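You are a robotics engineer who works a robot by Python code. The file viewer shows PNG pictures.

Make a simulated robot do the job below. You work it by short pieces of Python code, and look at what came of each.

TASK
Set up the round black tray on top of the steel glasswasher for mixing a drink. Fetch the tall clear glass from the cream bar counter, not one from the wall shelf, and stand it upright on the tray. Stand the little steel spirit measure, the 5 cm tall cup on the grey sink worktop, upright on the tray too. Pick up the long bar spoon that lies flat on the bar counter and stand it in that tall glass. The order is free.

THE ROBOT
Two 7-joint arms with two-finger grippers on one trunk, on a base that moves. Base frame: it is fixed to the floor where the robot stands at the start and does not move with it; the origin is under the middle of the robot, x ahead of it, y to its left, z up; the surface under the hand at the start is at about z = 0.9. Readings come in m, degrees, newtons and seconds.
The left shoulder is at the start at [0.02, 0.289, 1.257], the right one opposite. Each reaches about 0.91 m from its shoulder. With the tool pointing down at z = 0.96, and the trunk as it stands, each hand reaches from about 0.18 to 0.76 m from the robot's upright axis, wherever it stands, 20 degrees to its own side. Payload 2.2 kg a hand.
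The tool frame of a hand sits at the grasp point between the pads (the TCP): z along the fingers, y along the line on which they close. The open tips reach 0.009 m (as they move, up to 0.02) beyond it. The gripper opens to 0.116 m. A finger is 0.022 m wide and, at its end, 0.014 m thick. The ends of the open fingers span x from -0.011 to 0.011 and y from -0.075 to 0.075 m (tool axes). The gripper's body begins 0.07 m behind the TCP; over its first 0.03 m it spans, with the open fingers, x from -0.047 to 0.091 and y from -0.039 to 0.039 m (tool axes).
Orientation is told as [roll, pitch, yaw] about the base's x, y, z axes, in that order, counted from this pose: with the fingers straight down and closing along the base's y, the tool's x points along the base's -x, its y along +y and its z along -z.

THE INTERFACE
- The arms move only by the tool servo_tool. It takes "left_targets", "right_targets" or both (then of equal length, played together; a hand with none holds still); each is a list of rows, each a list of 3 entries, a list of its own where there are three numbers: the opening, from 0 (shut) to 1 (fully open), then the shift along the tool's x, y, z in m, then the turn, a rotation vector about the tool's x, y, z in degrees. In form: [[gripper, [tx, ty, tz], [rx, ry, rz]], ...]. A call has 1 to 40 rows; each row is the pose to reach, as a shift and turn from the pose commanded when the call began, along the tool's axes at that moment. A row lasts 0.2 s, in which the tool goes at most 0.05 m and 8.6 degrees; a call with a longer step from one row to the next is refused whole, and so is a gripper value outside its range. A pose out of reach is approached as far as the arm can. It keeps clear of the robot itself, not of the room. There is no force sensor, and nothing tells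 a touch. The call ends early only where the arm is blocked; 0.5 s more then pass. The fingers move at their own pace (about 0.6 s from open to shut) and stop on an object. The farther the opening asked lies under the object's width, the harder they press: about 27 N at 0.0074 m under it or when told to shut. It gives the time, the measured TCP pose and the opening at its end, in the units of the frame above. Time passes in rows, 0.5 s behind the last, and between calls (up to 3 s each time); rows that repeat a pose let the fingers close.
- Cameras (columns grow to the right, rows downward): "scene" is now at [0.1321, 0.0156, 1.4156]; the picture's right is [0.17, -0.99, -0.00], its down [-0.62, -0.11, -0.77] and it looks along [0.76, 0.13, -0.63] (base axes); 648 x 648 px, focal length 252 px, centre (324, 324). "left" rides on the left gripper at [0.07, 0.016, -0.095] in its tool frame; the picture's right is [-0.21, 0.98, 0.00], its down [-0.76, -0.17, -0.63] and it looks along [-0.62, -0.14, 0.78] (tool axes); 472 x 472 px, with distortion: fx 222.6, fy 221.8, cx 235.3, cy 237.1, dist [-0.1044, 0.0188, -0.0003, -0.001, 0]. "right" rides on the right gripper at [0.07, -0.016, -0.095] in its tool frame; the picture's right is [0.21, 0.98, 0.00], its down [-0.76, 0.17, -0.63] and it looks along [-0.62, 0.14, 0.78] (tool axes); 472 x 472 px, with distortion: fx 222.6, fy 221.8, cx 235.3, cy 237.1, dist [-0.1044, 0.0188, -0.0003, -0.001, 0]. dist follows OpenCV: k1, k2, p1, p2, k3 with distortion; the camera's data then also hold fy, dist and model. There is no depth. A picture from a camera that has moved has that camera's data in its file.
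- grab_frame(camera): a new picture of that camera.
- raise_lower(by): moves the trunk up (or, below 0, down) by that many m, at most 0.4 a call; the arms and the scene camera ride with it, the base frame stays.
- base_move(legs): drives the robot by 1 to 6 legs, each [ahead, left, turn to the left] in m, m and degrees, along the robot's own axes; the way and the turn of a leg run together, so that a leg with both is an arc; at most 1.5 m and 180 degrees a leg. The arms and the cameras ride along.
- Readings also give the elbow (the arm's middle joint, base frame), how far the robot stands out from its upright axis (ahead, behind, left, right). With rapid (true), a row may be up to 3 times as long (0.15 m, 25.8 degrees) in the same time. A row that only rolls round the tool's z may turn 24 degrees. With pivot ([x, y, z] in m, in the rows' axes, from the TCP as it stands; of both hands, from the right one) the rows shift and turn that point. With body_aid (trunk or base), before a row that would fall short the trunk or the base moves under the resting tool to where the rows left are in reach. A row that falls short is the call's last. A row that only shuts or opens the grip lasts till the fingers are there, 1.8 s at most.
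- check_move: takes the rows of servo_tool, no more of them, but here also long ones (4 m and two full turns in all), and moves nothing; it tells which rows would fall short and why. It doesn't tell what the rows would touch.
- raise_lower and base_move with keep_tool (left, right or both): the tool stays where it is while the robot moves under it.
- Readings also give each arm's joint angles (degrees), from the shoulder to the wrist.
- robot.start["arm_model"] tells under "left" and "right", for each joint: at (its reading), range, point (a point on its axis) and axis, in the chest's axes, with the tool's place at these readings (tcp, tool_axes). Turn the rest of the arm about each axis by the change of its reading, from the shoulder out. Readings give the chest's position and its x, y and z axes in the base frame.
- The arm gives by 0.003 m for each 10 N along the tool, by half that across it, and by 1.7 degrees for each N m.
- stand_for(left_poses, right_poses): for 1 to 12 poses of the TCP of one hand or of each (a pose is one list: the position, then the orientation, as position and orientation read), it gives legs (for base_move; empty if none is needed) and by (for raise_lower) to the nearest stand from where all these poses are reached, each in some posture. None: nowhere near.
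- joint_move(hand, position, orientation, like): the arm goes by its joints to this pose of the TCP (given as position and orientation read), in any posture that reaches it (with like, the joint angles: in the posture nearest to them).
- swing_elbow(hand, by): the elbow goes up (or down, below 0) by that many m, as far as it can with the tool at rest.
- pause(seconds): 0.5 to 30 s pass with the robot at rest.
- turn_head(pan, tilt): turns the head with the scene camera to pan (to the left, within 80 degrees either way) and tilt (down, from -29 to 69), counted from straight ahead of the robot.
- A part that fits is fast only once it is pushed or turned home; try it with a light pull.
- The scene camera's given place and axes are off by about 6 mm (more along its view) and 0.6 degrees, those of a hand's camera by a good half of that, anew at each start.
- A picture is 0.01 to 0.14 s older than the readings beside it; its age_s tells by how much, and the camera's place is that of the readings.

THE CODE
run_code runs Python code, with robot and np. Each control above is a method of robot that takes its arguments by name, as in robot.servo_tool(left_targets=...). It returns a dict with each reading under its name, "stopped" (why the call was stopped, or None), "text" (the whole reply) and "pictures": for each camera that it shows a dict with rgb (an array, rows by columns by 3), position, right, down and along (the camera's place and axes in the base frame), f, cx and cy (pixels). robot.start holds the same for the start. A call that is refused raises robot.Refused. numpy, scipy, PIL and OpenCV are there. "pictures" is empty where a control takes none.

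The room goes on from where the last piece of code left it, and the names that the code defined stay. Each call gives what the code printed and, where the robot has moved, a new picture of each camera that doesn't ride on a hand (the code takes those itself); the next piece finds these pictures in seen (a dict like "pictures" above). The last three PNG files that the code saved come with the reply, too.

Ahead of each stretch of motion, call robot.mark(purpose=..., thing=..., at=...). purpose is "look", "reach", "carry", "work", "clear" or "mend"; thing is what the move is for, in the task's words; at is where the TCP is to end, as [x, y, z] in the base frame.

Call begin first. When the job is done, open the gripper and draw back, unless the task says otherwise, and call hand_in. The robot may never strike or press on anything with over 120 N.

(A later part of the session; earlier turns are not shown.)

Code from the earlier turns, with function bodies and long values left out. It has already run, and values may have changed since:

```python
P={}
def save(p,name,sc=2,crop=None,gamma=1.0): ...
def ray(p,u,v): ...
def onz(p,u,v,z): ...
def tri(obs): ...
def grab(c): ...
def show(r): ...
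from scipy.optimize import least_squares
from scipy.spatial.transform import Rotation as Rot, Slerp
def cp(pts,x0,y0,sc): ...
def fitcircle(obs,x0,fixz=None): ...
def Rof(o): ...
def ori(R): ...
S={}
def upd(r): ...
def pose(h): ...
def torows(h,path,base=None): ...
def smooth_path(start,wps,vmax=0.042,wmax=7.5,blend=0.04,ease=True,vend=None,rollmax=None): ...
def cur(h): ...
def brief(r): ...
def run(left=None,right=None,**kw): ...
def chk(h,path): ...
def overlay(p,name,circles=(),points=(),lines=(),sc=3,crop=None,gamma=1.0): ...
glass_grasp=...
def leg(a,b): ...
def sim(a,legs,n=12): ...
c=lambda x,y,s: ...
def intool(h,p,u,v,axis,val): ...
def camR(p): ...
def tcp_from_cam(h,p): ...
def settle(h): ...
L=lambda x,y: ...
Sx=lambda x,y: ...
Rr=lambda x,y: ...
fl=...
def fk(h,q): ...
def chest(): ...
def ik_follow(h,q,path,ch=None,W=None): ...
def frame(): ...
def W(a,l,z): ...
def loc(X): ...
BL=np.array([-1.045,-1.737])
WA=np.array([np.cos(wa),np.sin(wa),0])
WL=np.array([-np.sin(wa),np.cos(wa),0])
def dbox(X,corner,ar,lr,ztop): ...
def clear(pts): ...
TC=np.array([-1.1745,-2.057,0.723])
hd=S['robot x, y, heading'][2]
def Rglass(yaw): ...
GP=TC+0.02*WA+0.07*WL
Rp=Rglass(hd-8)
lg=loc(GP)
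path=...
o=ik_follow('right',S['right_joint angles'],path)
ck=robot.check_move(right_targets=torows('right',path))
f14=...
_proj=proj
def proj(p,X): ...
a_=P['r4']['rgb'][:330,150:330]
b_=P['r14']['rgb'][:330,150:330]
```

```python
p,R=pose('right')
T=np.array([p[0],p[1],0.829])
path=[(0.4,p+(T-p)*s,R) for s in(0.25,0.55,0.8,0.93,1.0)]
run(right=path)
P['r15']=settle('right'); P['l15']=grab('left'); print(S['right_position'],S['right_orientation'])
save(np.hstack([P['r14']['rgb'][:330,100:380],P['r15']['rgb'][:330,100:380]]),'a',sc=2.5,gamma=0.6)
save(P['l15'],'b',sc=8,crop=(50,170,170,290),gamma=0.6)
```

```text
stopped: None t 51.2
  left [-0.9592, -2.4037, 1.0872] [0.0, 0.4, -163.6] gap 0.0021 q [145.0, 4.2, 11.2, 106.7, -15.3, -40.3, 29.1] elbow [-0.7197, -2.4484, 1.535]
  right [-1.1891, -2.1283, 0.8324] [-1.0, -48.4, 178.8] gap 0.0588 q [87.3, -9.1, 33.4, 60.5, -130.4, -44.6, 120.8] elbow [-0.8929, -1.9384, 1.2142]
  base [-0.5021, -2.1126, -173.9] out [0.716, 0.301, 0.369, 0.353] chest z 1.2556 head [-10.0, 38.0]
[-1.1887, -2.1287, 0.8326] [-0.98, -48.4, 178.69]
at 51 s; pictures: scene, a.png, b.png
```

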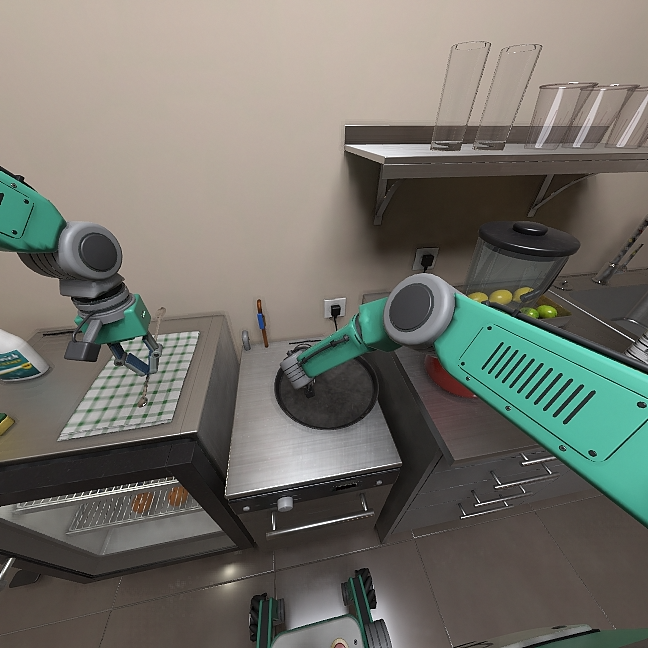

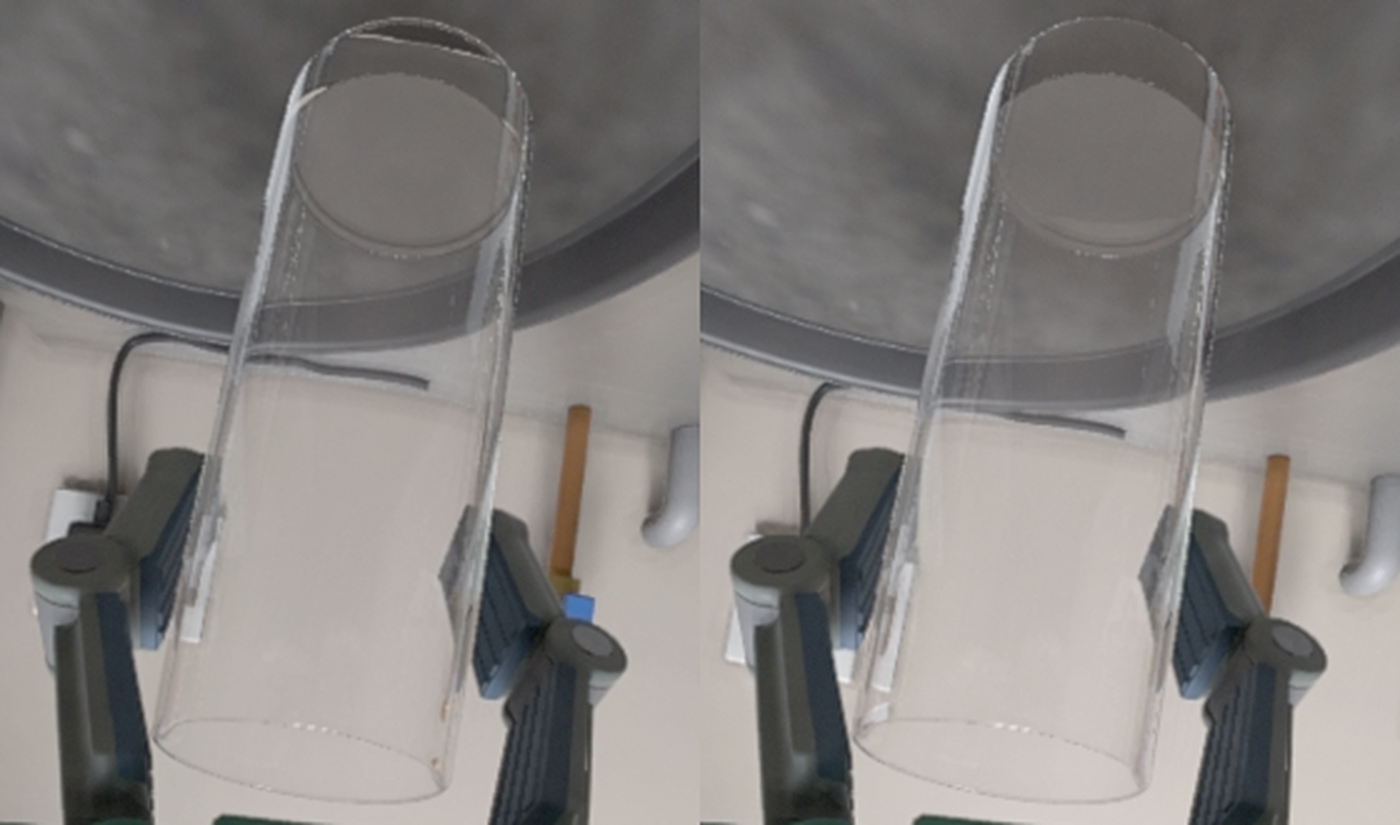

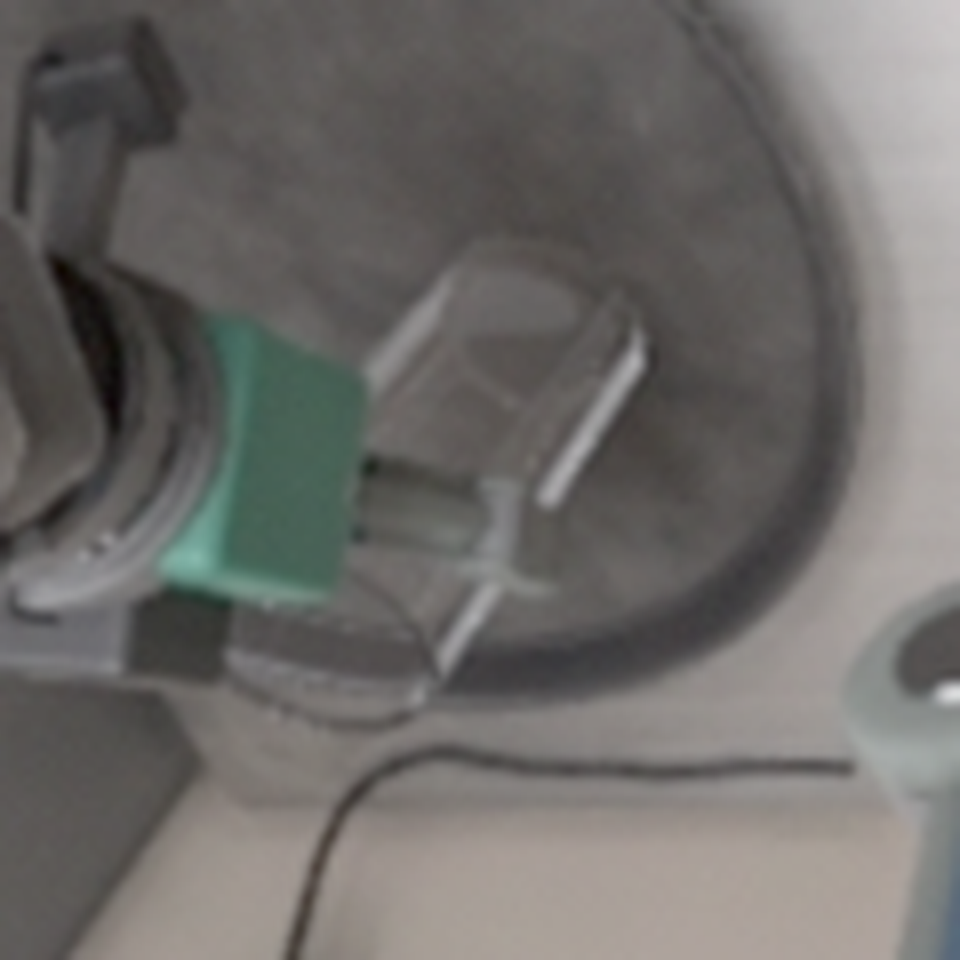

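```python
p,R=pose('right')
robot.mark(purpose='clear',thing='tall clear glass',at=W(0.41,-0.21,1.12).tolist())
run(right=[(0.9,p+[0,0,0.002],R)])
P['r16']=settle('right'); P['l16']=settle('left'); print(S['right_position'],S['right_orientation'],S['left_position'],S['left_orientation'])
GC=np.array([-1.1895,-2.128,0.724])
cs=[(GC+[0,0,0.149],0.0315),(GC+[0,0,0.005],0.021)]
overlay(P['r16'],'a',circles=cs,sc=2.5,gamma=0.6)
overlay(P['l16'],'b',circles=cs,sc=8,crop=(50,170,170,290),gamma=0.6)
def Rspoon(yaw,lean): return Rof([0,-(90-lean),yaw])@Rot.from_euler('z',180,degrees=True).as_matrix()
TIP=np.array([-0.2005,0,0.013])
pl,Rl=pose('left')
for dy in(-20,-35,-50):
    Rf=Rspoon(hd+dy,13); pre=GC+[0,0,0.18]-Rf@TIP
    rv=Rot.from_matrix(Rf@Rl.T).as_rotvec(); ang=np.linalg.norm(rv); axv=rv/ang
    for name,a_ in(('short',ang),('long',ang-2*np.pi)):
        wps=[(0,pl+(pre-pl)*s+[0,0,0.04*np.sin(np.pi*s)],Rot.from_rotvec(axv*a_*s).as_matrix()@Rl) for s in np.linspace(0,1,7)[1:]]
        path=smooth_path(cur('left'),wps,wmax=8.2)
        o=ik_follow('left',S['left_joint angles'],path)
        print(dy,name,round(np.degrees(a_)),len(path),o[len(o)//2][0].round(0),o[-1][0].round(0),loc(o[-1][1][3]).round(2),'mid tip',loc(path[len(o)//2][1]+path[len(o)//2][2]@TIP).round(2))
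```

```text
stopped: None t 52.7
  left [-0.9609, -2.4028, 1.0881] [0.0, 0.4, -163.6] gap 0.0021 q [145.0, 4.2, 11.2, 106.7, -15.3, -40.4, 29.1] elbow [-0.7197, -2.4484, 1.535]
  right [-1.1873, -2.1273, 0.8314] [-0.7, -48.0, 178.7] gap 0.1027 q [87.5, -8.8, 33.4, 61.1, -130.4, -44.4, 121.0] elbow [-0.8957, -1.9379, 1.2158]
  base [-0.502, -2.1126, -173.9] out [0.712, 0.301, 0.368, 0.353] chest z 1.2555 head [-10.0, 38.0]
[-1.1859, -2.1275, 0.831] [-0.59, -47.94, 178.5] [-0.9633, -2.4037, 1.089] [0.16, 0.13, -163.57]
-20 short 156 21 [129.  18.  33.  95.  25. -14.  56.] [81.  7. 86. 75.  3. 49. 88.] [0.38 0.3  1.19] mid tip [0.68 0.22 1.01]
-20 long -204 27 [140. -41.  11.  86. -59. -45.   3.] [ 119.  -44.  -11.   75. -167.  -32.   23.] [0.26 0.04 1.36] mid tip [ 0.69 -0.08  1.04]
-35 short 145 20 [126.  16.  32.  89.  27. -25.  56.] [75. 11. 96. 75.  9. 31. 69.] [0.37 0.33 1.16] mid tip [0.69 0.19 1.  ]
-35 long -215 28 [145. -53.   3.  94. -68. -27.  17.] [ 115.  -45.  -22.   75. -193.  -44.   47.] [0.27 0.04 1.34] mid tip [ 0.67 -0.1   1.04]
-50 short 134 19 [126.  13.  29.  82.  23. -40.  55.] [79. 13. 91. 71. 35. 11. 47.] [0.37 0.34 1.18] mid tip [0.7  0.19 1.  ]
-50 long -226 30 [124. -80. -42. 101. -66.   2.  40.] [  57.  -50. -129.   71.    7.   64.  -78.] [0.24 0.03 1.13] mid tip [ 0.65 -0.11  1.06]
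at 53 s; pictures: scene, a.png, b.png
```

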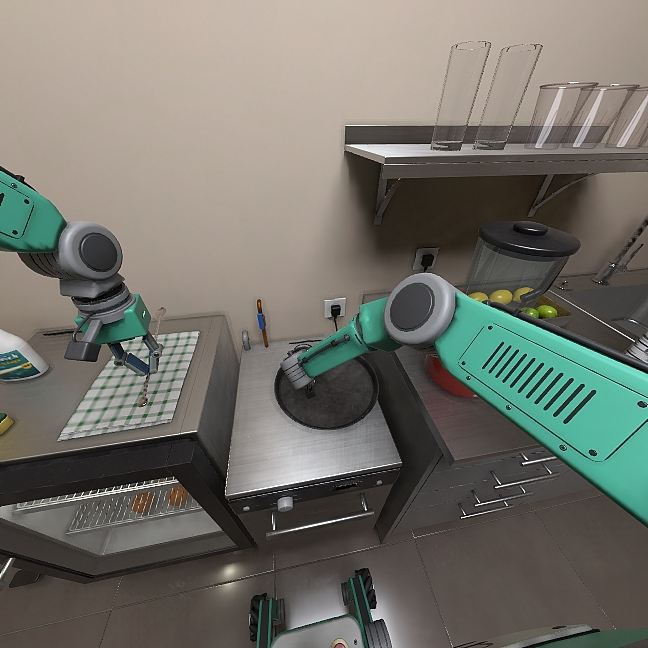

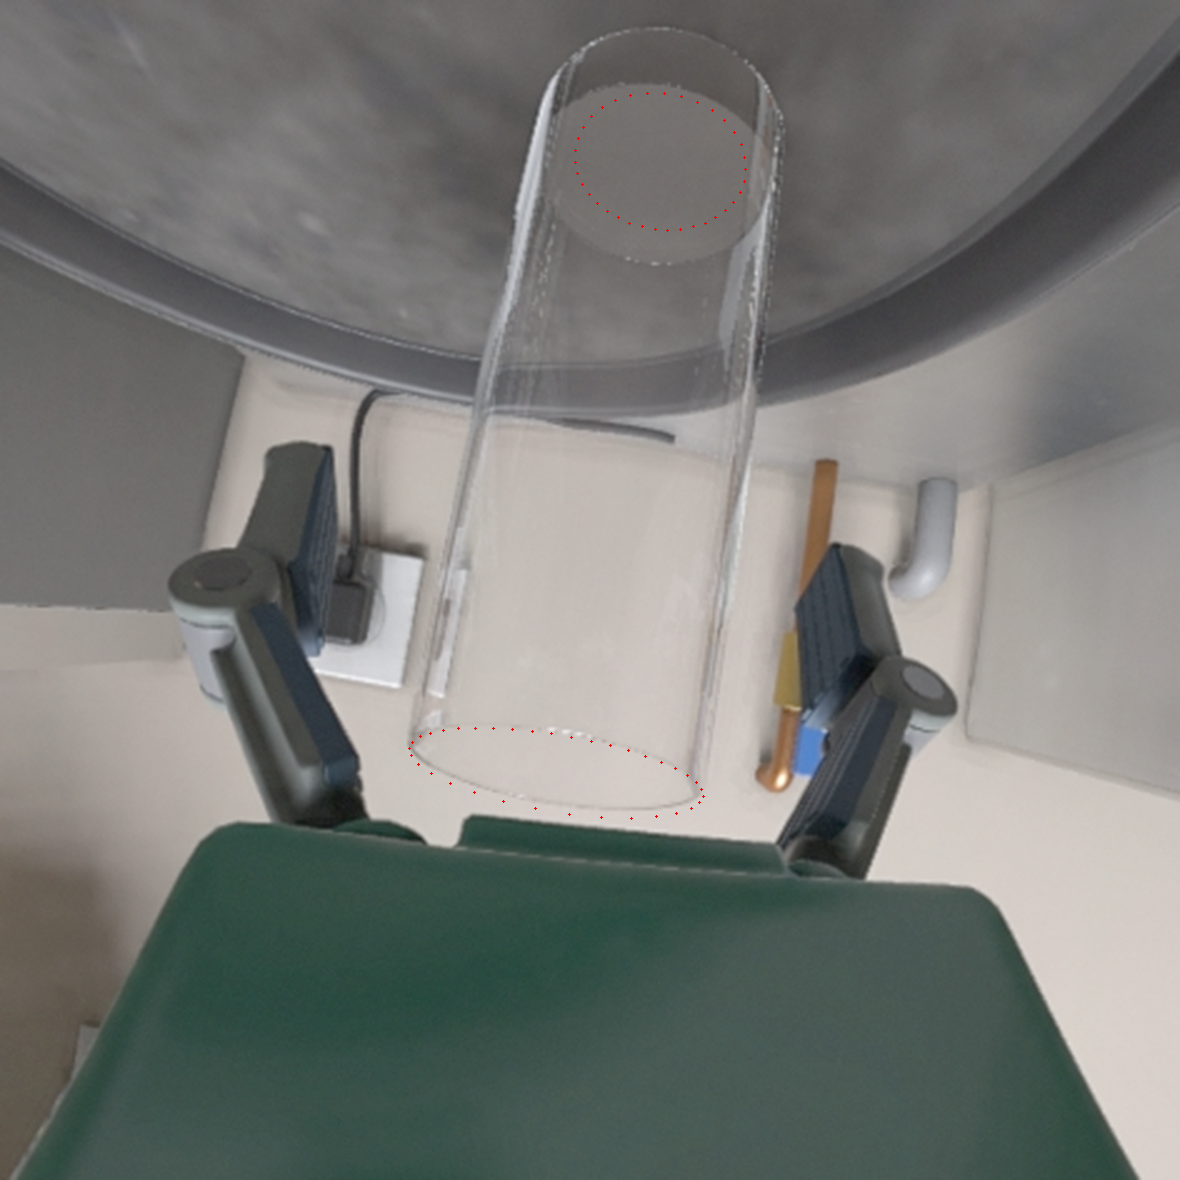

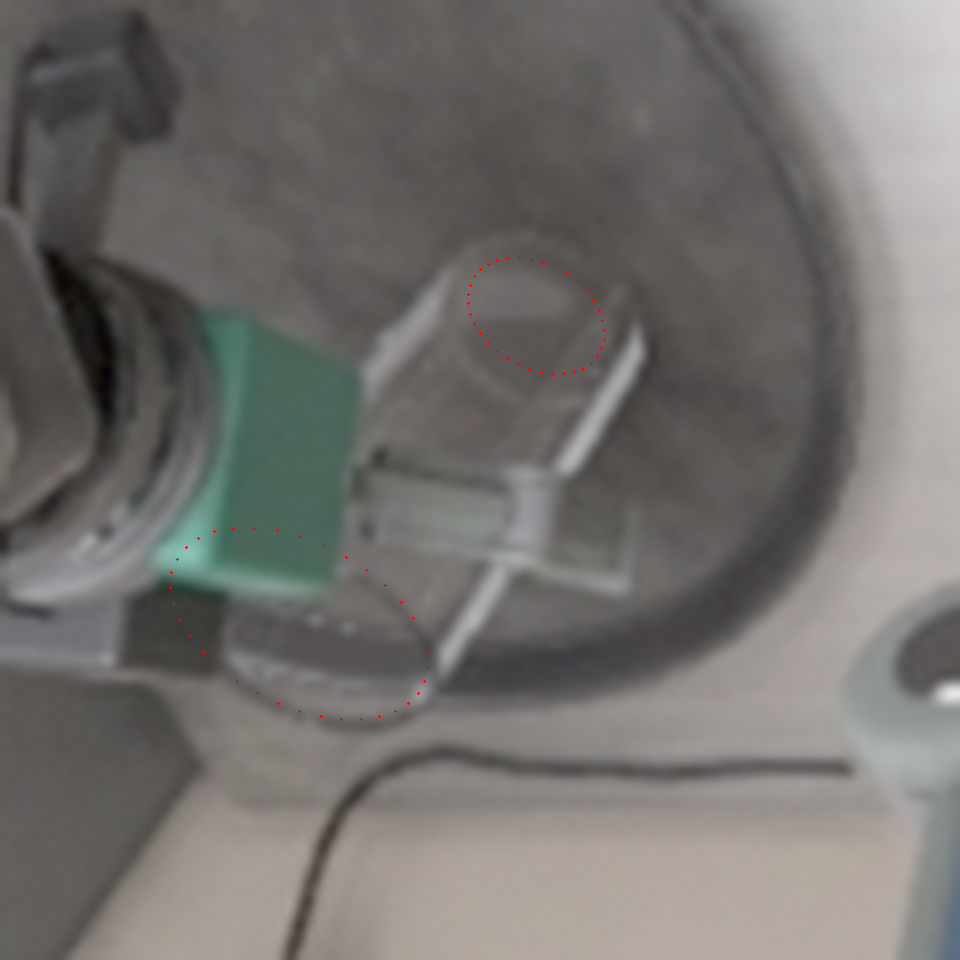

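```python
GC=np.array([-1.190,-2.128,0.724])
p,R=pose('right')
Rpark=Rof([0,-28,hd+0]); park=W(0.42,-0.20,1.12)
rpath=smooth_path(cur('right'),[(0.9,p-0.11*R[:,2]+[0,0,0.015],R),(0.8,W(0.50,-0.08,1.05),Rof([0,-40,hd-8])),(0.7,park,Rpark)],blend=0.05)
orr=ik_follow('right',S['right_joint angles'],rpath); print(len(rpath),np.min([clear(p_) for q,p_ in orr],0),orr[-1][0].round(0),loc(orr[-1][1][3]))
dy=-38; lean=13
Rf=Rspoon(hd+dy,lean); dvec=np.array([np.cos(np.radians(hd+dy)),np.sin(np.radians(hd+dy)),0])
pre=GC+[0,0,0.149+0.025]-Rf@TIP; fin=GC+[0,0,0.016]-0.011*dvec-Rf@TIP
rv=Rot.from_matrix(Rf@Rl.T).as_rotvec()
wps=[(0,pl+(pre-pl)*s+[0,0,0.045*np.sin(np.pi*s**1.5)],Rot.from_rotvec(rv*s).as_matrix()@Rl) for s in np.linspace(0,1,9)[1:]]
lpath=smooth_path(cur('left'),wps,wmax=8.2,vend=3)
lpath=[cur('left')]*2+lpath
ins=smooth_path((0,pre,Rf),[(0,fin,Rf)])
ol=ik_follow('left',S['left_joint angles'],lpath+ins)
for i,(row,(q,pts)) in enumerate(zip(lpath+ins,ol)):
    rr=rpath[min(i,len(rpath)-1)]; rp=orr[min(i,len(rpath)-1)][1]
    A_=np.vstack([np.linspace(row[1]+row[2]@TIP,row[1]+row[2]@[0.085,0,0.013],6),np.linspace(row[1],pts[5],4),np.linspace(pts[5],pts[3],4)])
    B_=np.vstack([np.linspace(rr[1],rp[5],4),np.linspace(rp[5],rp[3],4)])
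    print(i,q.round(0),'tip',loc(row[1]+row[2]@TIP).round(2),'elb',loc(pts[3]).round(2),'fridge',clear(pts)[2],'arms',np.linalg.norm(A_[:,None]-B_[None],axis=2).min().round(2))
print(robot.check_move(left_targets=torows('left',lpath+ins))['text']); print(robot.check_move(right_targets=torows('right',rpath))['text'])
```

```text
13 [0.154 0.25  0.262] [ 144.   30.   40.  136. -100.  -50.   99.] [ 0.2276 -0.4537  1.5045]
0 [144.   4.  11. 105. -15. -41.  29.] tip [0.69 0.28 1.08] elb [0.26 0.31 1.53] fridge 0.362 arms 0.29
1 [144.   4.  11. 105. -15. -41.  29.] tip [0.69 0.28 1.08] elb [0.26 0.31 1.53] fridge 0.362 arms 0.28
2 [143.   5.  12. 104. -14. -42.  30.] tip [0.69 0.28 1.07] elb [0.26 0.31 1.53] fridge 0.363 arms 0.25
3 [141.   6.  13. 101. -10. -43.  32.] tip [0.7  0.28 1.07] elb [0.27 0.32 1.52] fridge 0.365 arms 0.22
4 [140.   8.  15.  98.  -6. -44.  35.] tip [0.7  0.28 1.06] elb [0.28 0.33 1.51] fridge 0.366 arms 0.2
5 [138.   9.  17.  95.  -2. -45.  38.] tip [0.7  0.27 1.06] elb [0.28 0.34 1.5 ] fridge 0.368 arms 0.19
6 [136.  10.  19.  93.   3. -44.  41.] tip [0.7  0.27 1.05] elb [0.29 0.35 1.49] fridge 0.368 arms 0.18
7 [135.  12.  20.  91.   7. -43.  44.] tip [0.7  0.26 1.04] elb [0.3  0.35 1.49] fridge 0.369 arms 0.18
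8 [133.  12.  22.  89.  11. -41.  47.] tip [0.7  0.25 1.03] elb [0.3  0.36 1.48] fridge 0.368 arms 0.19
9 [131.  13.  24.  88.  15. -39.  50.] tip [0.7  0.24 1.03] elb [0.31 0.36 1.47] fridge 0.366 arms 0.21
10 [130.  14.  27.  88.  19. -35.  53.] tip [0.69 0.22 1.02] elb [0.31 0.36 1.46] fridge 0.364 arms 0.23
11 [128.  15.  30.  87.  23. -31.  55.] tip [0.69 0.2  1.01] elb [0.32 0.37 1.45] fridge 0.36 arms 0.25
12 [125.  16.  33.  87.  27. -26.  57.] tip [0.69 0.18 1.  ] elb [0.32 0.37 1.44] fridge 0.355 arms 0.26
13 [122.  17.  37.  87.  31. -20.  57.] tip [0.68 0.16 0.98] elb [0.33 0.38 1.42] fridge 0.349 arms 0.27
14 [118.  18.  43.  86.  35. -13.  57.] tip [0.68 0.13 0.97] elb [0.34 0.38 1.4 ] fridge 0.342 arms 0.28
15 [112.  19.  51.  86.  37.  -5.  56.] tip [0.68 0.1  0.96] elb [0.35 0.39 1.37] fridge 0.335 arms 0.29
16 [104.  21.  61.  85.  37.   3.  54.] tip [0.68 0.07 0.95] elb [0.36 0.39 1.33] fridge 0.328 arms 0.3
17 [94. 20. 73. 83. 32. 12. 55.] tip [0.68 0.03 0.93] elb [0.37 0.39 1.27] fridge 0.323 arms 0.31
18 [85. 18. 84. 80. 25. 19. 58.] tip [ 0.68 -0.    0.92] elb [0.37 0.37 1.22] fridge 0.309 arms 0.3
19 [78. 15. 92. 77. 17. 24. 62.] tip [ 0.68 -0.03  0.91] elb [0.37 0.35 1.18] fridge 0.289 arms 0.29
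20 [75. 12. 96. 75. 13. 26. 64.] tip [ 0.68 -0.05  0.9 ] elb [0.37 0.34 1.16] fridge 0.276 arms 0.28
21 [74. 11. 97. 74. 11. 27. 65.] tip [ 0.69 -0.06  0.9 ] elb [0.37 0.33 1.16] fridge 0.271 arms 0.28
22 [72. 11. 97. 73.  9. 26. 66.] tip [ 0.69 -0.06  0.89] elb [0.37 0.33 1.15] fridge 0.261 arms 0.28
23 [68. 10. 99. 72.  4. 24. 67.] tip [ 0.68 -0.06  0.85] elb [0.36 0.33 1.12] fridge 0.232 arms 0.28
24 [ 63.   9. 101.  69.  -1.  22.  67.] tip [ 0.68 -0.05  0.81] elb [0.35 0.32 1.1 ] fridge 0.201 arms 0.29
25 [ 59.   8. 104.  65.  -7.  18.  68.] tip [ 0.68 -0.05  0.78] elb [0.33 0.31 1.07] fridge 0.171 arms 0.3
26 [ 55.   7. 106.  62. -12.  16.  68.] tip [ 0.68 -0.05  0.75] elb [0.32 0.3  1.05] fridge 0.149 arms 0.31
27 [ 54.   6. 108.  61. -14.  15.  69.] tip [ 0.68 -0.05  0.74] elb [0.32 0.3  1.05] fridge 0.142 arms 0.31
left hand would fall short: row 27, 28 (row 27: the arm would meet the other arm; short by 0.028 m and 0.0 degrees; the last pose is in reach with the trunk moved by -0.05 m; with body_aid the robot looks for a place from which the rows are in reach)
every row is in reach
at 53 s; pictures: scene
```

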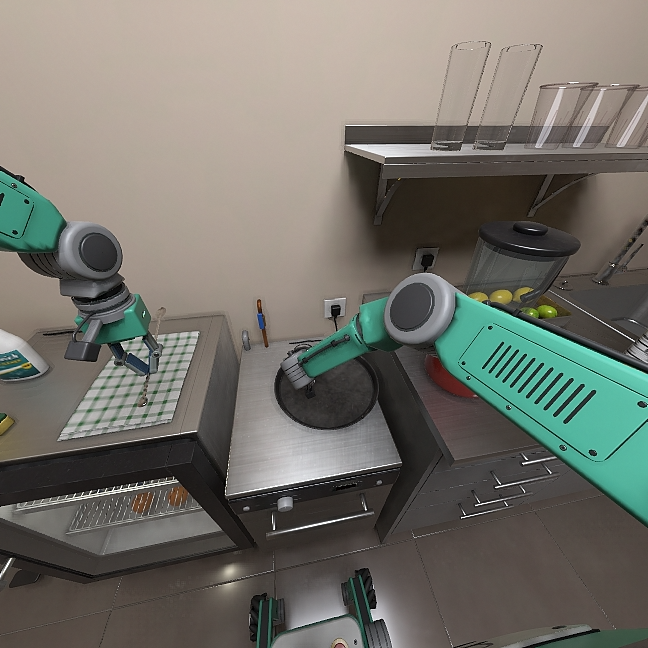

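```python
pts=[c(x,y,2.5) for x,y in [(548,160),(580,212),(660,247),(740,218),(770,170)]]
rays=[ray(P['r3'],*q) for q in pts]
s=least_squares(lambda x:[np.linalg.norm((o+d*(x[0]-o[2])/d[2])[:2]-[0.728,0.0075])-x[1] for o,d in rays],[0.915,0.026]); print('inner bottom',s.x)
lpath=[cur('left')]*5+smooth_path(cur('left'),wps,wmax=8.2,vend=3)
n=len(lpath); rfull=rpath+[rpath[-1]]*(n-len(rpath))
ck=robot.check_move(left_targets=torows('left',lpath+ins),right_targets=torows('right',rfull+[rpath[-1]]*len(ins))); print(ck['text'])
if 'every row is in reach' in ck['text']:
    robot.mark(purpose='carry',thing='long bar spoon',at=fin.tolist())
    run(left=lpath,right=rpath)
    P['l17']=settle('left'); P['r17']=settle('right'); P['s17']=grab('scene'); print(S['left_position'],S['left_orientation'],pre,ori(Rf))
    pl,Rl=pose('left'); tip=pl+Rl@TIP; print('tip',tip)
    cs=[(GC+[0,0,0.149],0.0315),(GC+[0,0,0.0],0.029)]
    overlay(P['r17'],'a',circles=cs,points=[tip],sc=2.7,gamma=0.7)
    overlay(P['s17'],'b',circles=cs,points=[tip],sc=7,crop=(230,250,390,430),gamma=0.7)
    overlay(P['l17'],'c',circles=cs,points=[tip,pl+Rl@[0.085,0,0.013]],sc=2.2,gamma=0.7)
```

```text
inner bottom [0.9085 0.0263]
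every row is in reach
stopped: None t 58.9
  left [-1.2132, -2.11, 1.0954] [-0.1, 76.7, -32.0] gap 0.0 q [72.9, 12.1, 98.3, 76.7, 11.7, 28.6, 63.6] elbow [-0.8303, -2.4831, 1.1545]
  right [-0.9437, -1.9607, 1.1208] [0.5, -28.0, -174.2] gap 0.0796 q [143.2, 31.2, 42.5, 136.2, -99.5, -51.2, 99.3] elbow [-0.7767, -1.6793, 1.4985]
  base [-0.502, -2.1126, -173.9] out [0.732, 0.3, 0.406, 0.541] chest z 1.2549 head [-10.0, 38.0]
[-1.2144, -2.1098, 1.095] [-0.3, 76.43, -32.3] [-1.2175 -2.1109  1.0963] [  0.   77.  -31.9]
tip [-1.1854 -2.1282  0.897 ]
at 59 s; pictures: scene, a.png, b.png, c.png
```

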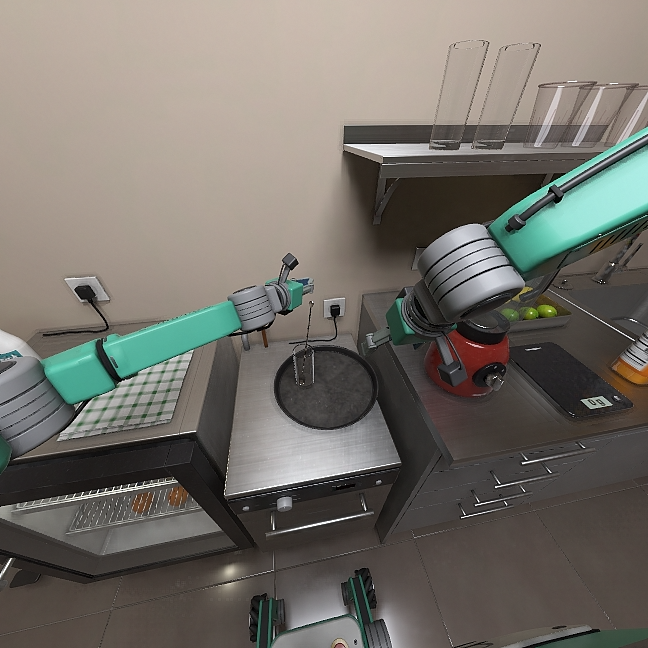

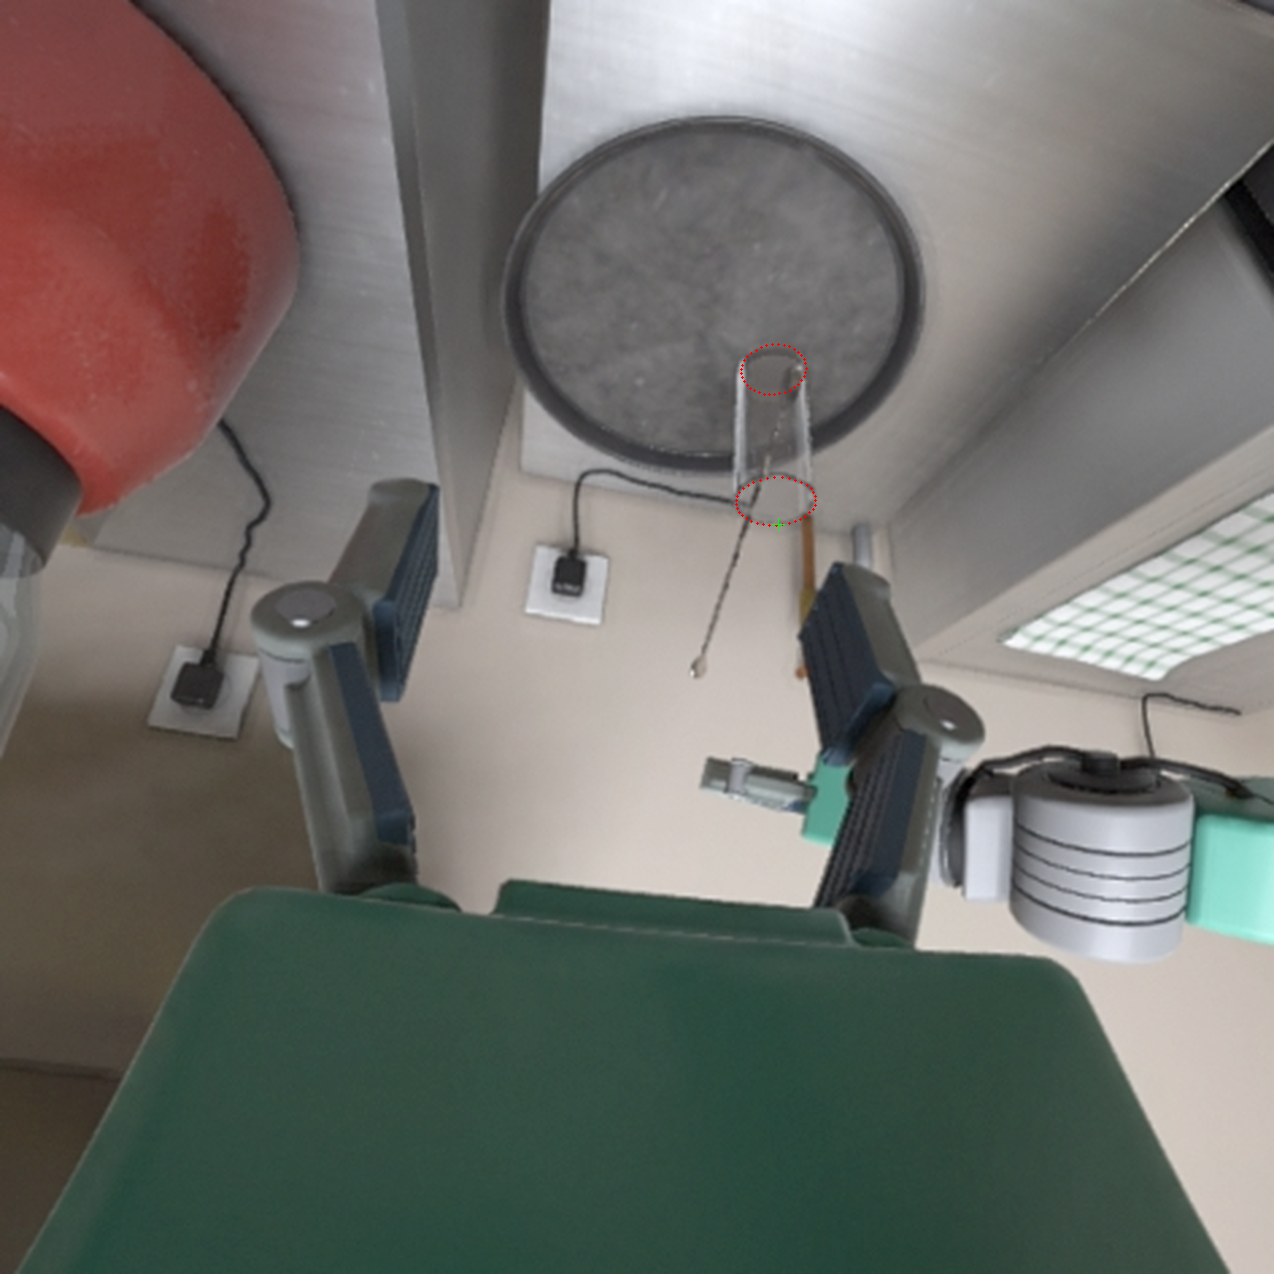

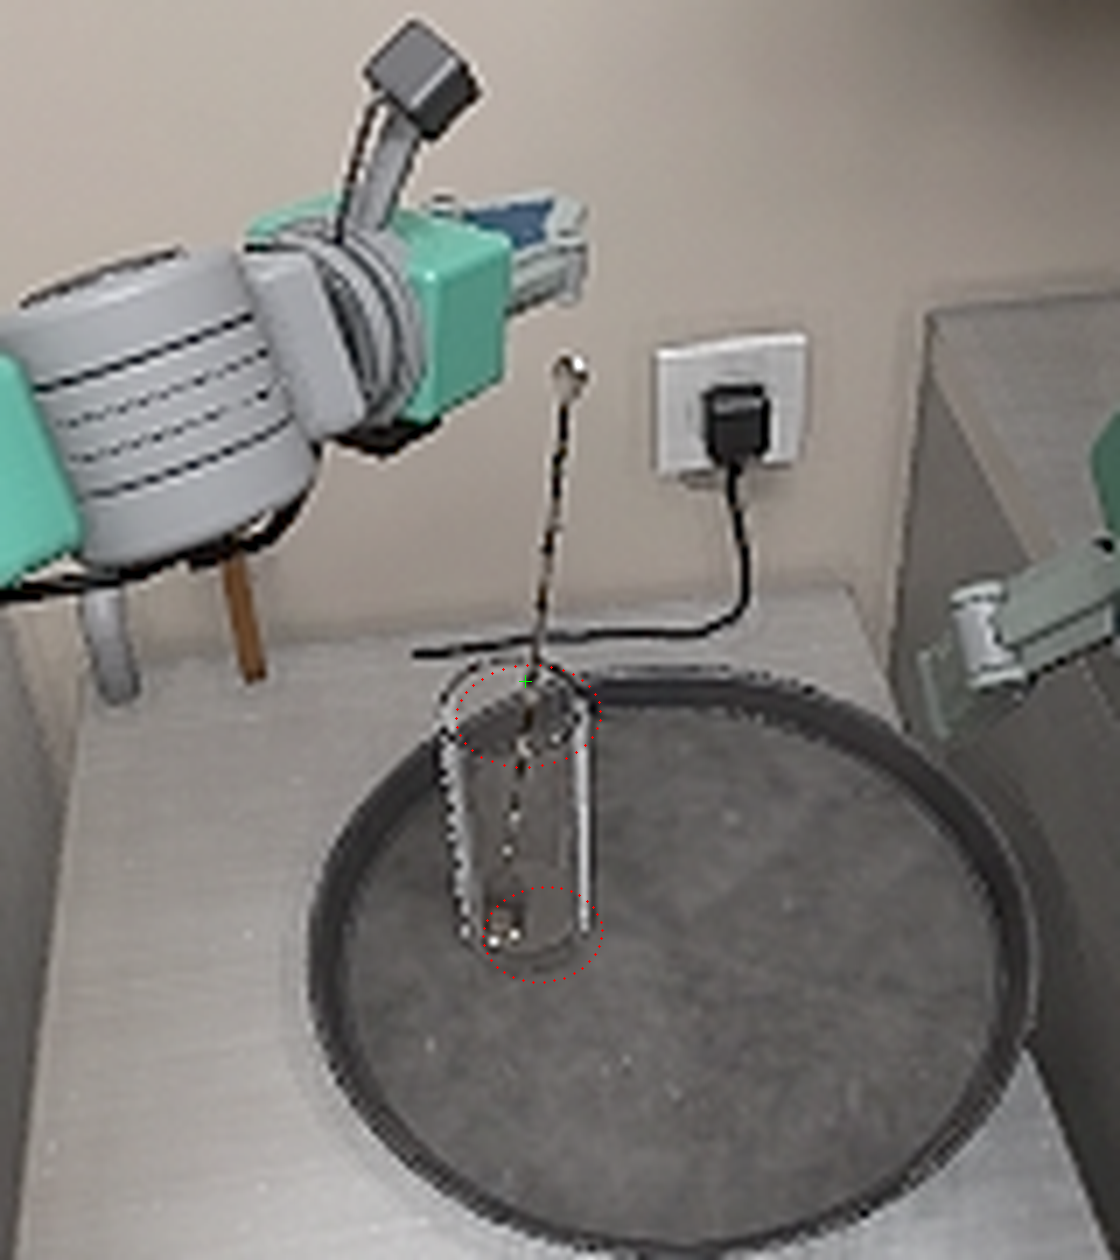

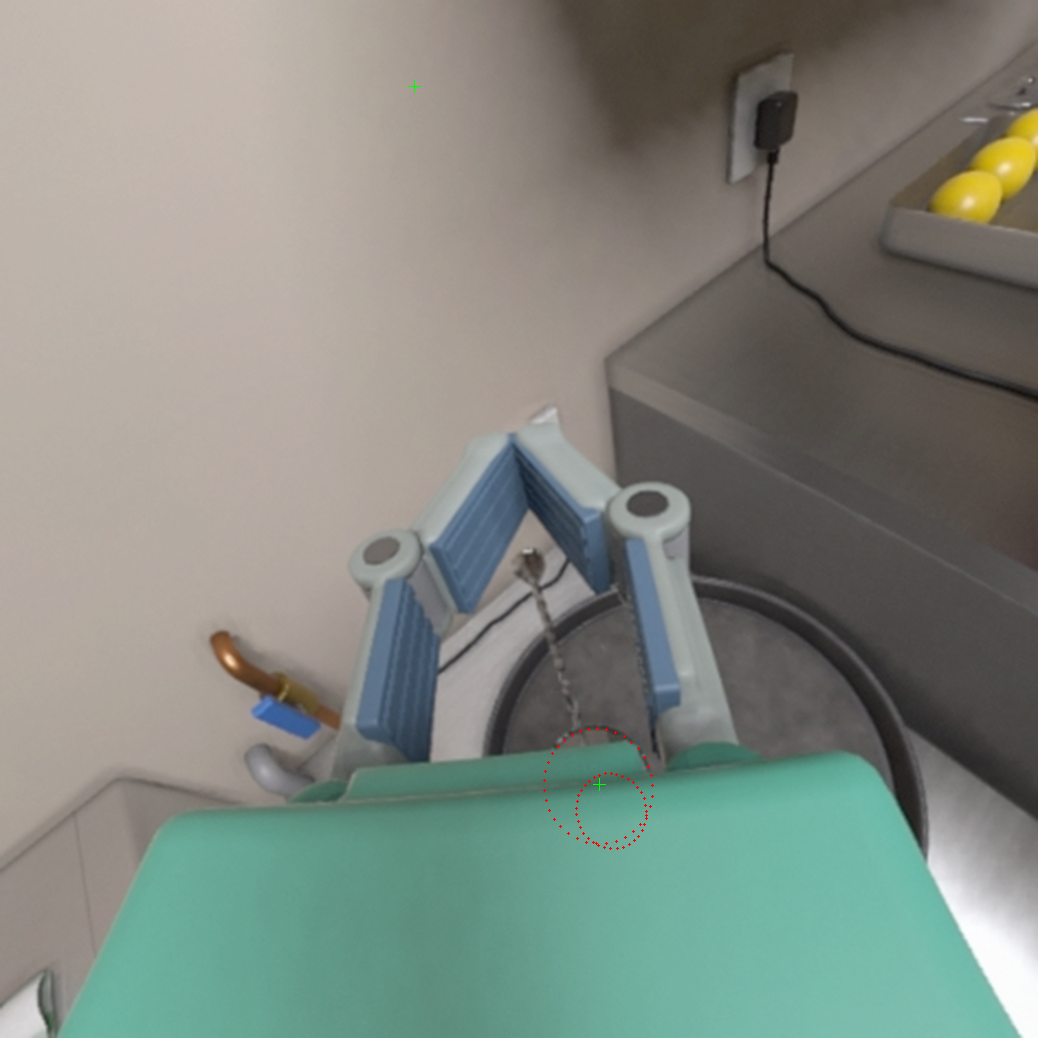

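```python
print(S['text'])
P['r18']=grab('right'); P['s18']=grab('scene'); P['l18']=grab('left')
a_=P['r17']['rgb'][115:262,245:315]; b_=P['r18']['rgb'][115:262,245:315]
save(np.hstack([a_,b_]),'a',sc=8.5,gamma=0.7)
a_=P['s17']['rgb'][292:395,285:325]; b_=P['s18']['rgb'][292:395,285:325]
save(np.hstack([a_,b_]),'b',sc=12,gamma=0.7)
kn=tri([(P['r17'],*c(697,667,2.7)),(P['l17'],*c(529,564,2.2))]); print('knob',kn)
print('bowl',tri([(P['r17'],*c(792,376,2.7)),(P['s17'],230+503/7-.5,250+922/7-.5)]))
```

```text
time_s: 58.9
left_position: [-1.2132, -2.11, 1.0954]
left_orientation: [-0.1, 76.7, -32.0]
left_finger_gap: 0.0
left_joint angles: [72.9, 12.1, 98.3, 76.7, 11.7, 28.6, 63.6]
left_elbow: [-0.8303, -2.4831, 1.1545]
right_position: [-0.9437, -1.9607, 1.1208]
right_orientation: [0.5, -28.0, -174.2]
right_finger_gap: 0.0796
right_joint angles: [143.2, 31.2, 42.5, 136.2, -99.5, -51.2, 99.3]
right_elbow: [-0.7767, -1.6793, 1.4985]
left joints allow a turn about the tool's z of: [220.0, -170.0]
right joints allow a turn about the tool's z of: [70.0, -350.0]
trunk travel left (down, up): [-0.399, 0.091]
robot x, y, heading: [-0.502, -2.1126, -173.9]
stands out: [0.732, 0.3, 0.406, 0.541]
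chest position: [-0.5051, -2.1115, 1.2549]
chest axes: [[-0.9946, -0.1033, -0.0044], [0.1033, -0.9946, 0.001], [-0.0045, 0.0006, 1.0]]
head pan, tilt: [-10.0, 38.0]
knob (array([-1.2616, -2.0966,  0.997 ]), [0.0002, 0.0002])
bowl (array([-1.1914, -2.1468,  0.7267]), [0.0035, 0.0035])
at 59 s; pictures: a.png, b.png
```

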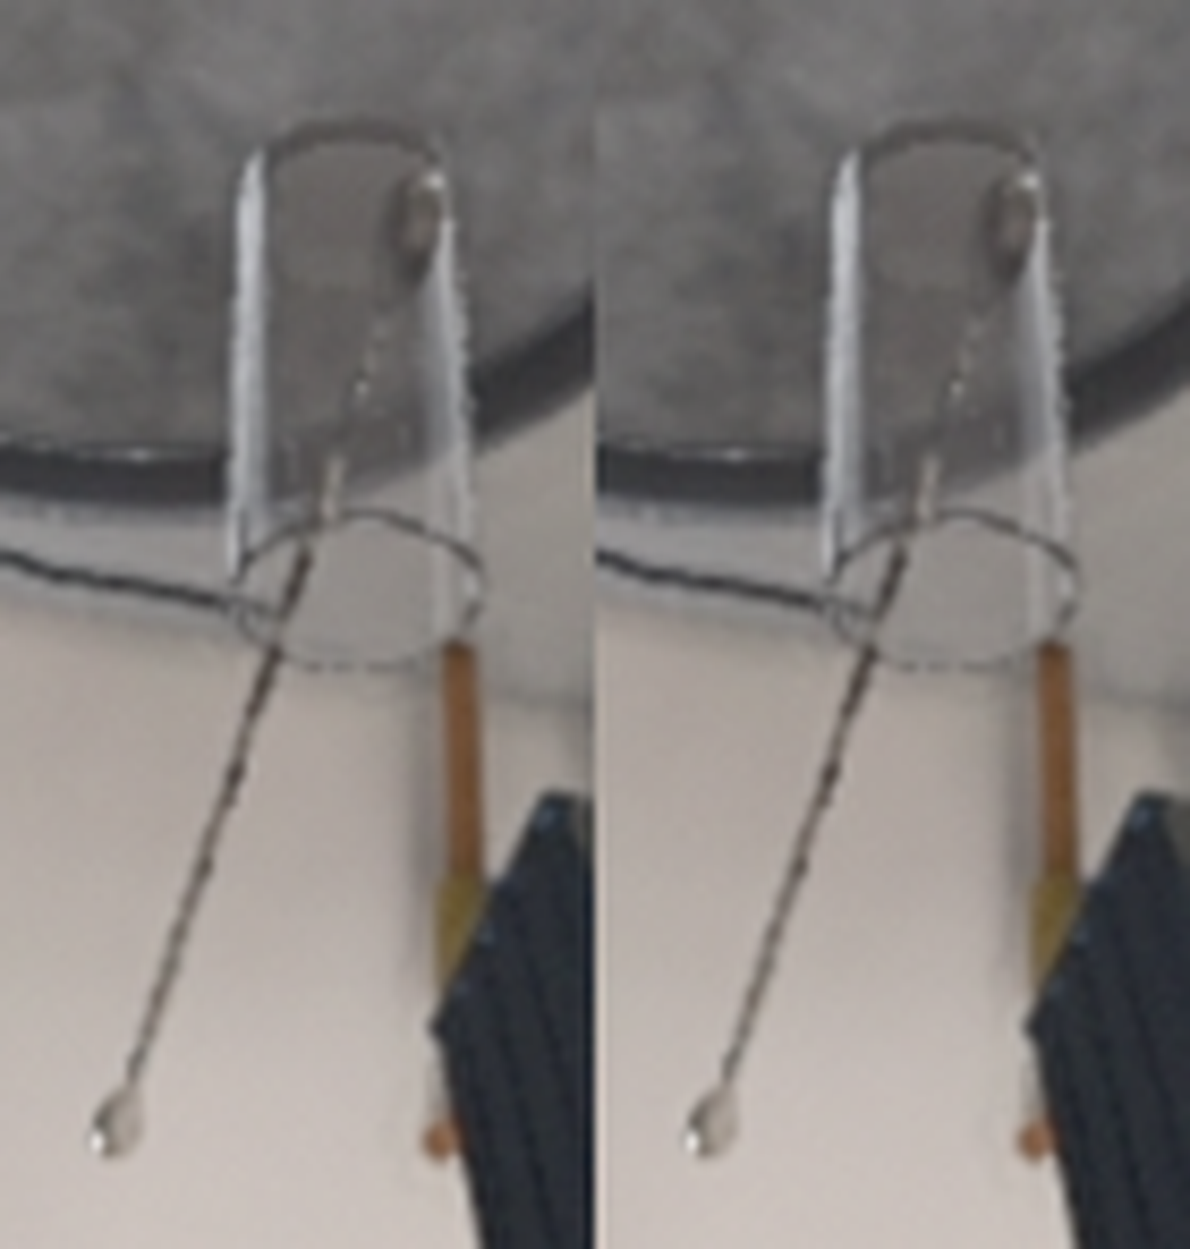

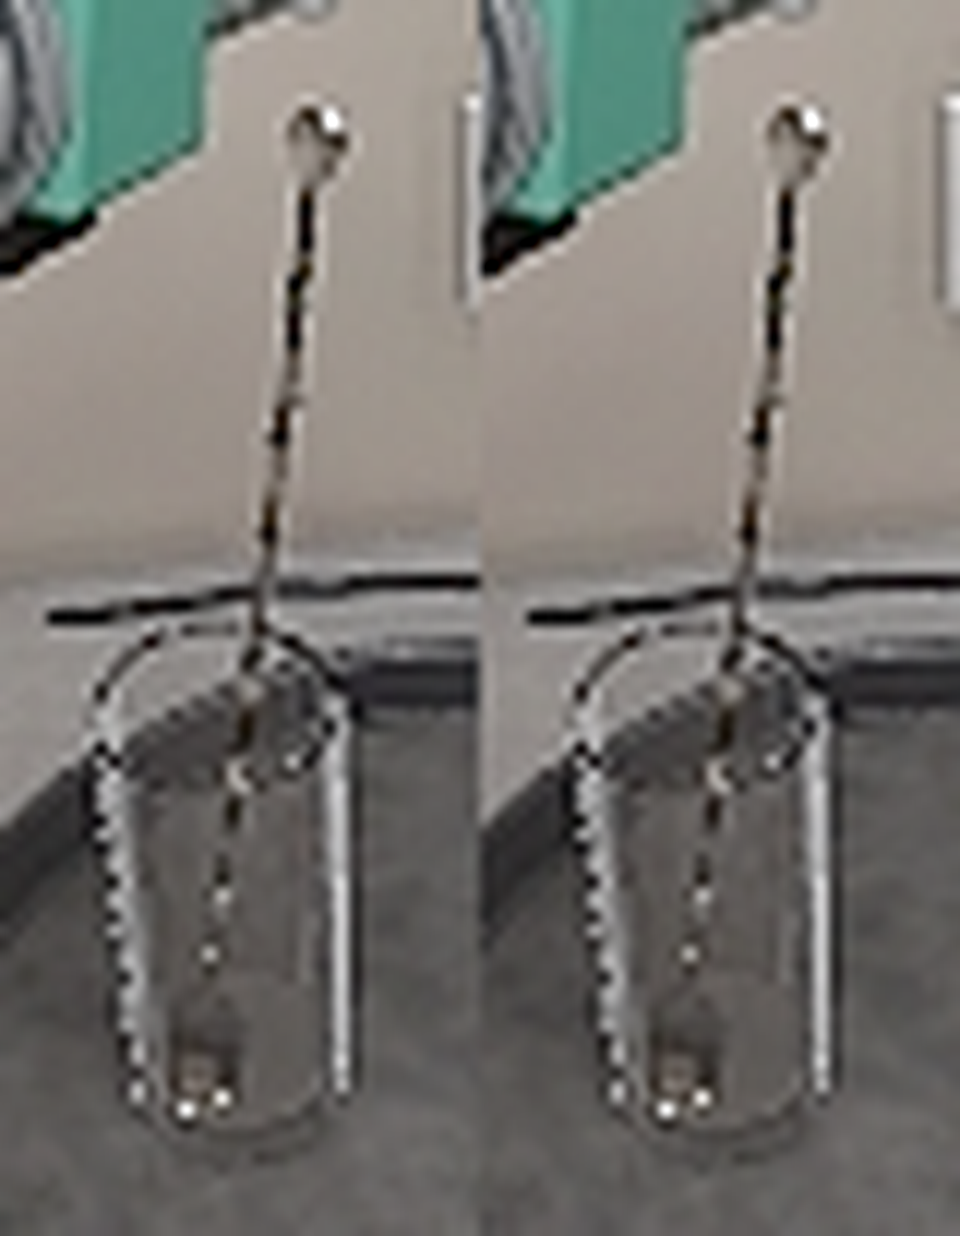

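```python
pl,Rl=pose('left')
for tgt,yw,ln in(((0.50,0.13,1.15),-32,13),((0.47,0.10,1.12),-35,30),((0.46,0.06,1.15),-45,20)):
    lp=smooth_path(cur('left'),[(0.7,W(*tgt),Rspoon(hd+yw,ln))])
    o=ik_follow('left',S['left_joint angles'],lp); print(tgt,len(lp),o[-1][0].round(0),'elbow',loc(o[-1][1][3]).round(2),'wrist',loc(o[-1][1][5]).round(2),np.min([clear(p_) for q,p_ in o],0))
p=P['s12']
for n,q in [('small cup?',(500+372/8,170+545/8)),('shaker',(500+470/8,170+520/8)),('tin',(500+400/8,170+435/8)),('syrup',(500+775/8,170+445/8)),('juice',(449,260)),('sink FR',(555,247))]:
    print(n,onz(p,*q,0.91))
```

```text
(0.5, 0.13, 1.15) 9 [ 66.  54. 104. 136.   9.  52.  71.] elbow [0.24 0.56 1.17] wrist [0.33 0.24 1.2 ] [0.38  0.388 0.27 ]
(0.47, 0.1, 1.12) 9 [ 78.  48.  96. 137.  30.  61.  66.] elbow [0.28 0.54 1.21] wrist [0.32 0.2  1.22] [0.379 0.387 0.272]
(0.46, 0.06, 1.15) 9 [ 77.  47.  97. 137.  23.  50.  65.] elbow [0.28 0.53 1.2 ] wrist [0.32 0.2  1.22] [0.378 0.386 0.272]
small cup? [-1.2431 -0.5697  0.91  ]
shaker [-1.2845 -0.4568  0.91  ]
tin [-1.4772 -0.3461  0.91  ]
syrup [-1.4232 -0.0671  0.91  ]
juice [-1.0129 -1.2695  0.91  ]
sink FR [-1.1145 -0.6305  0.91  ]
at 59 s; pictures: none, as the robot has not moved
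```

```python
T=W(0.48,0.10,1.15)
robot.mark(purpose='clear',thing='long bar spoon',at=T.tolist())
lp=smooth_path(cur('left'),[(0.7,T,Rspoon(hd-38,18))]); run(left=lp)
P['s19']=grab('scene'); save(P['s19'],'a',sc=6,crop=(230,260,400,440),gamma=0.7)
b0=S['robot x, y, heading']; A=[-0.22,-1.98,178]; B=[-0.33,-0.64,185.8]
legs=[leg(b0,A),leg(A,B)]; print(legs)
# clearance of hands and elbows from the blender on the way
o_,f_,l_,t_=frame(); parts={n:loc(S[n]) for n in('left_position','right_position','left_elbow','right_elbow')}
for n,v in parts.items():
    d=[np.linalg.norm(np.array([t[0]+np.cos(np.radians(t[2]))*v[0]-np.sin(np.radians(t[2]))*v[1],t[1]+np.sin(np.radians(t[2]))*v[0]+np.cos(np.radians(t[2]))*v[1]])-BL) for t in sim(b0,legs,20)]
    print(n,v.round(2),round(min(d),3))
```

```text
stopped: None t 62.0
  left [-0.969, -2.2642, 1.148] [1.5, 72.7, -30.3] gap 0.0797 q [73.3, 51.7, 99.4, 137.7, 17.0, 51.3, 68.9] elbow [-0.6981, -2.6926, 1.188]
  right [-0.944, -1.9615, 1.1211] [0.4, -28.0, -174.2] gap 0.0796 q [143.0, 31.2, 42.3, 136.0, -99.6, -51.1, 99.1] elbow [-0.7743, -1.6807, 1.4994]
  base [-0.502, -2.1125, -173.9] out [0.531, 0.301, 0.626, 0.539] chest z 1.2549 head [-10.0, 38.0]
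[[-0.2868, -0.1224, -8.1], [0.0656, -1.3439, 7.8]]
left_position [0.48 0.1  1.15] 0.334
right_position [ 0.42 -0.2   1.12] 0.241
left_elbow [0.26 0.56 1.19] 0.551
right_elbow [ 0.22 -0.46  1.5 ] 0.295
at 62 s; pictures: scene, a.png
```

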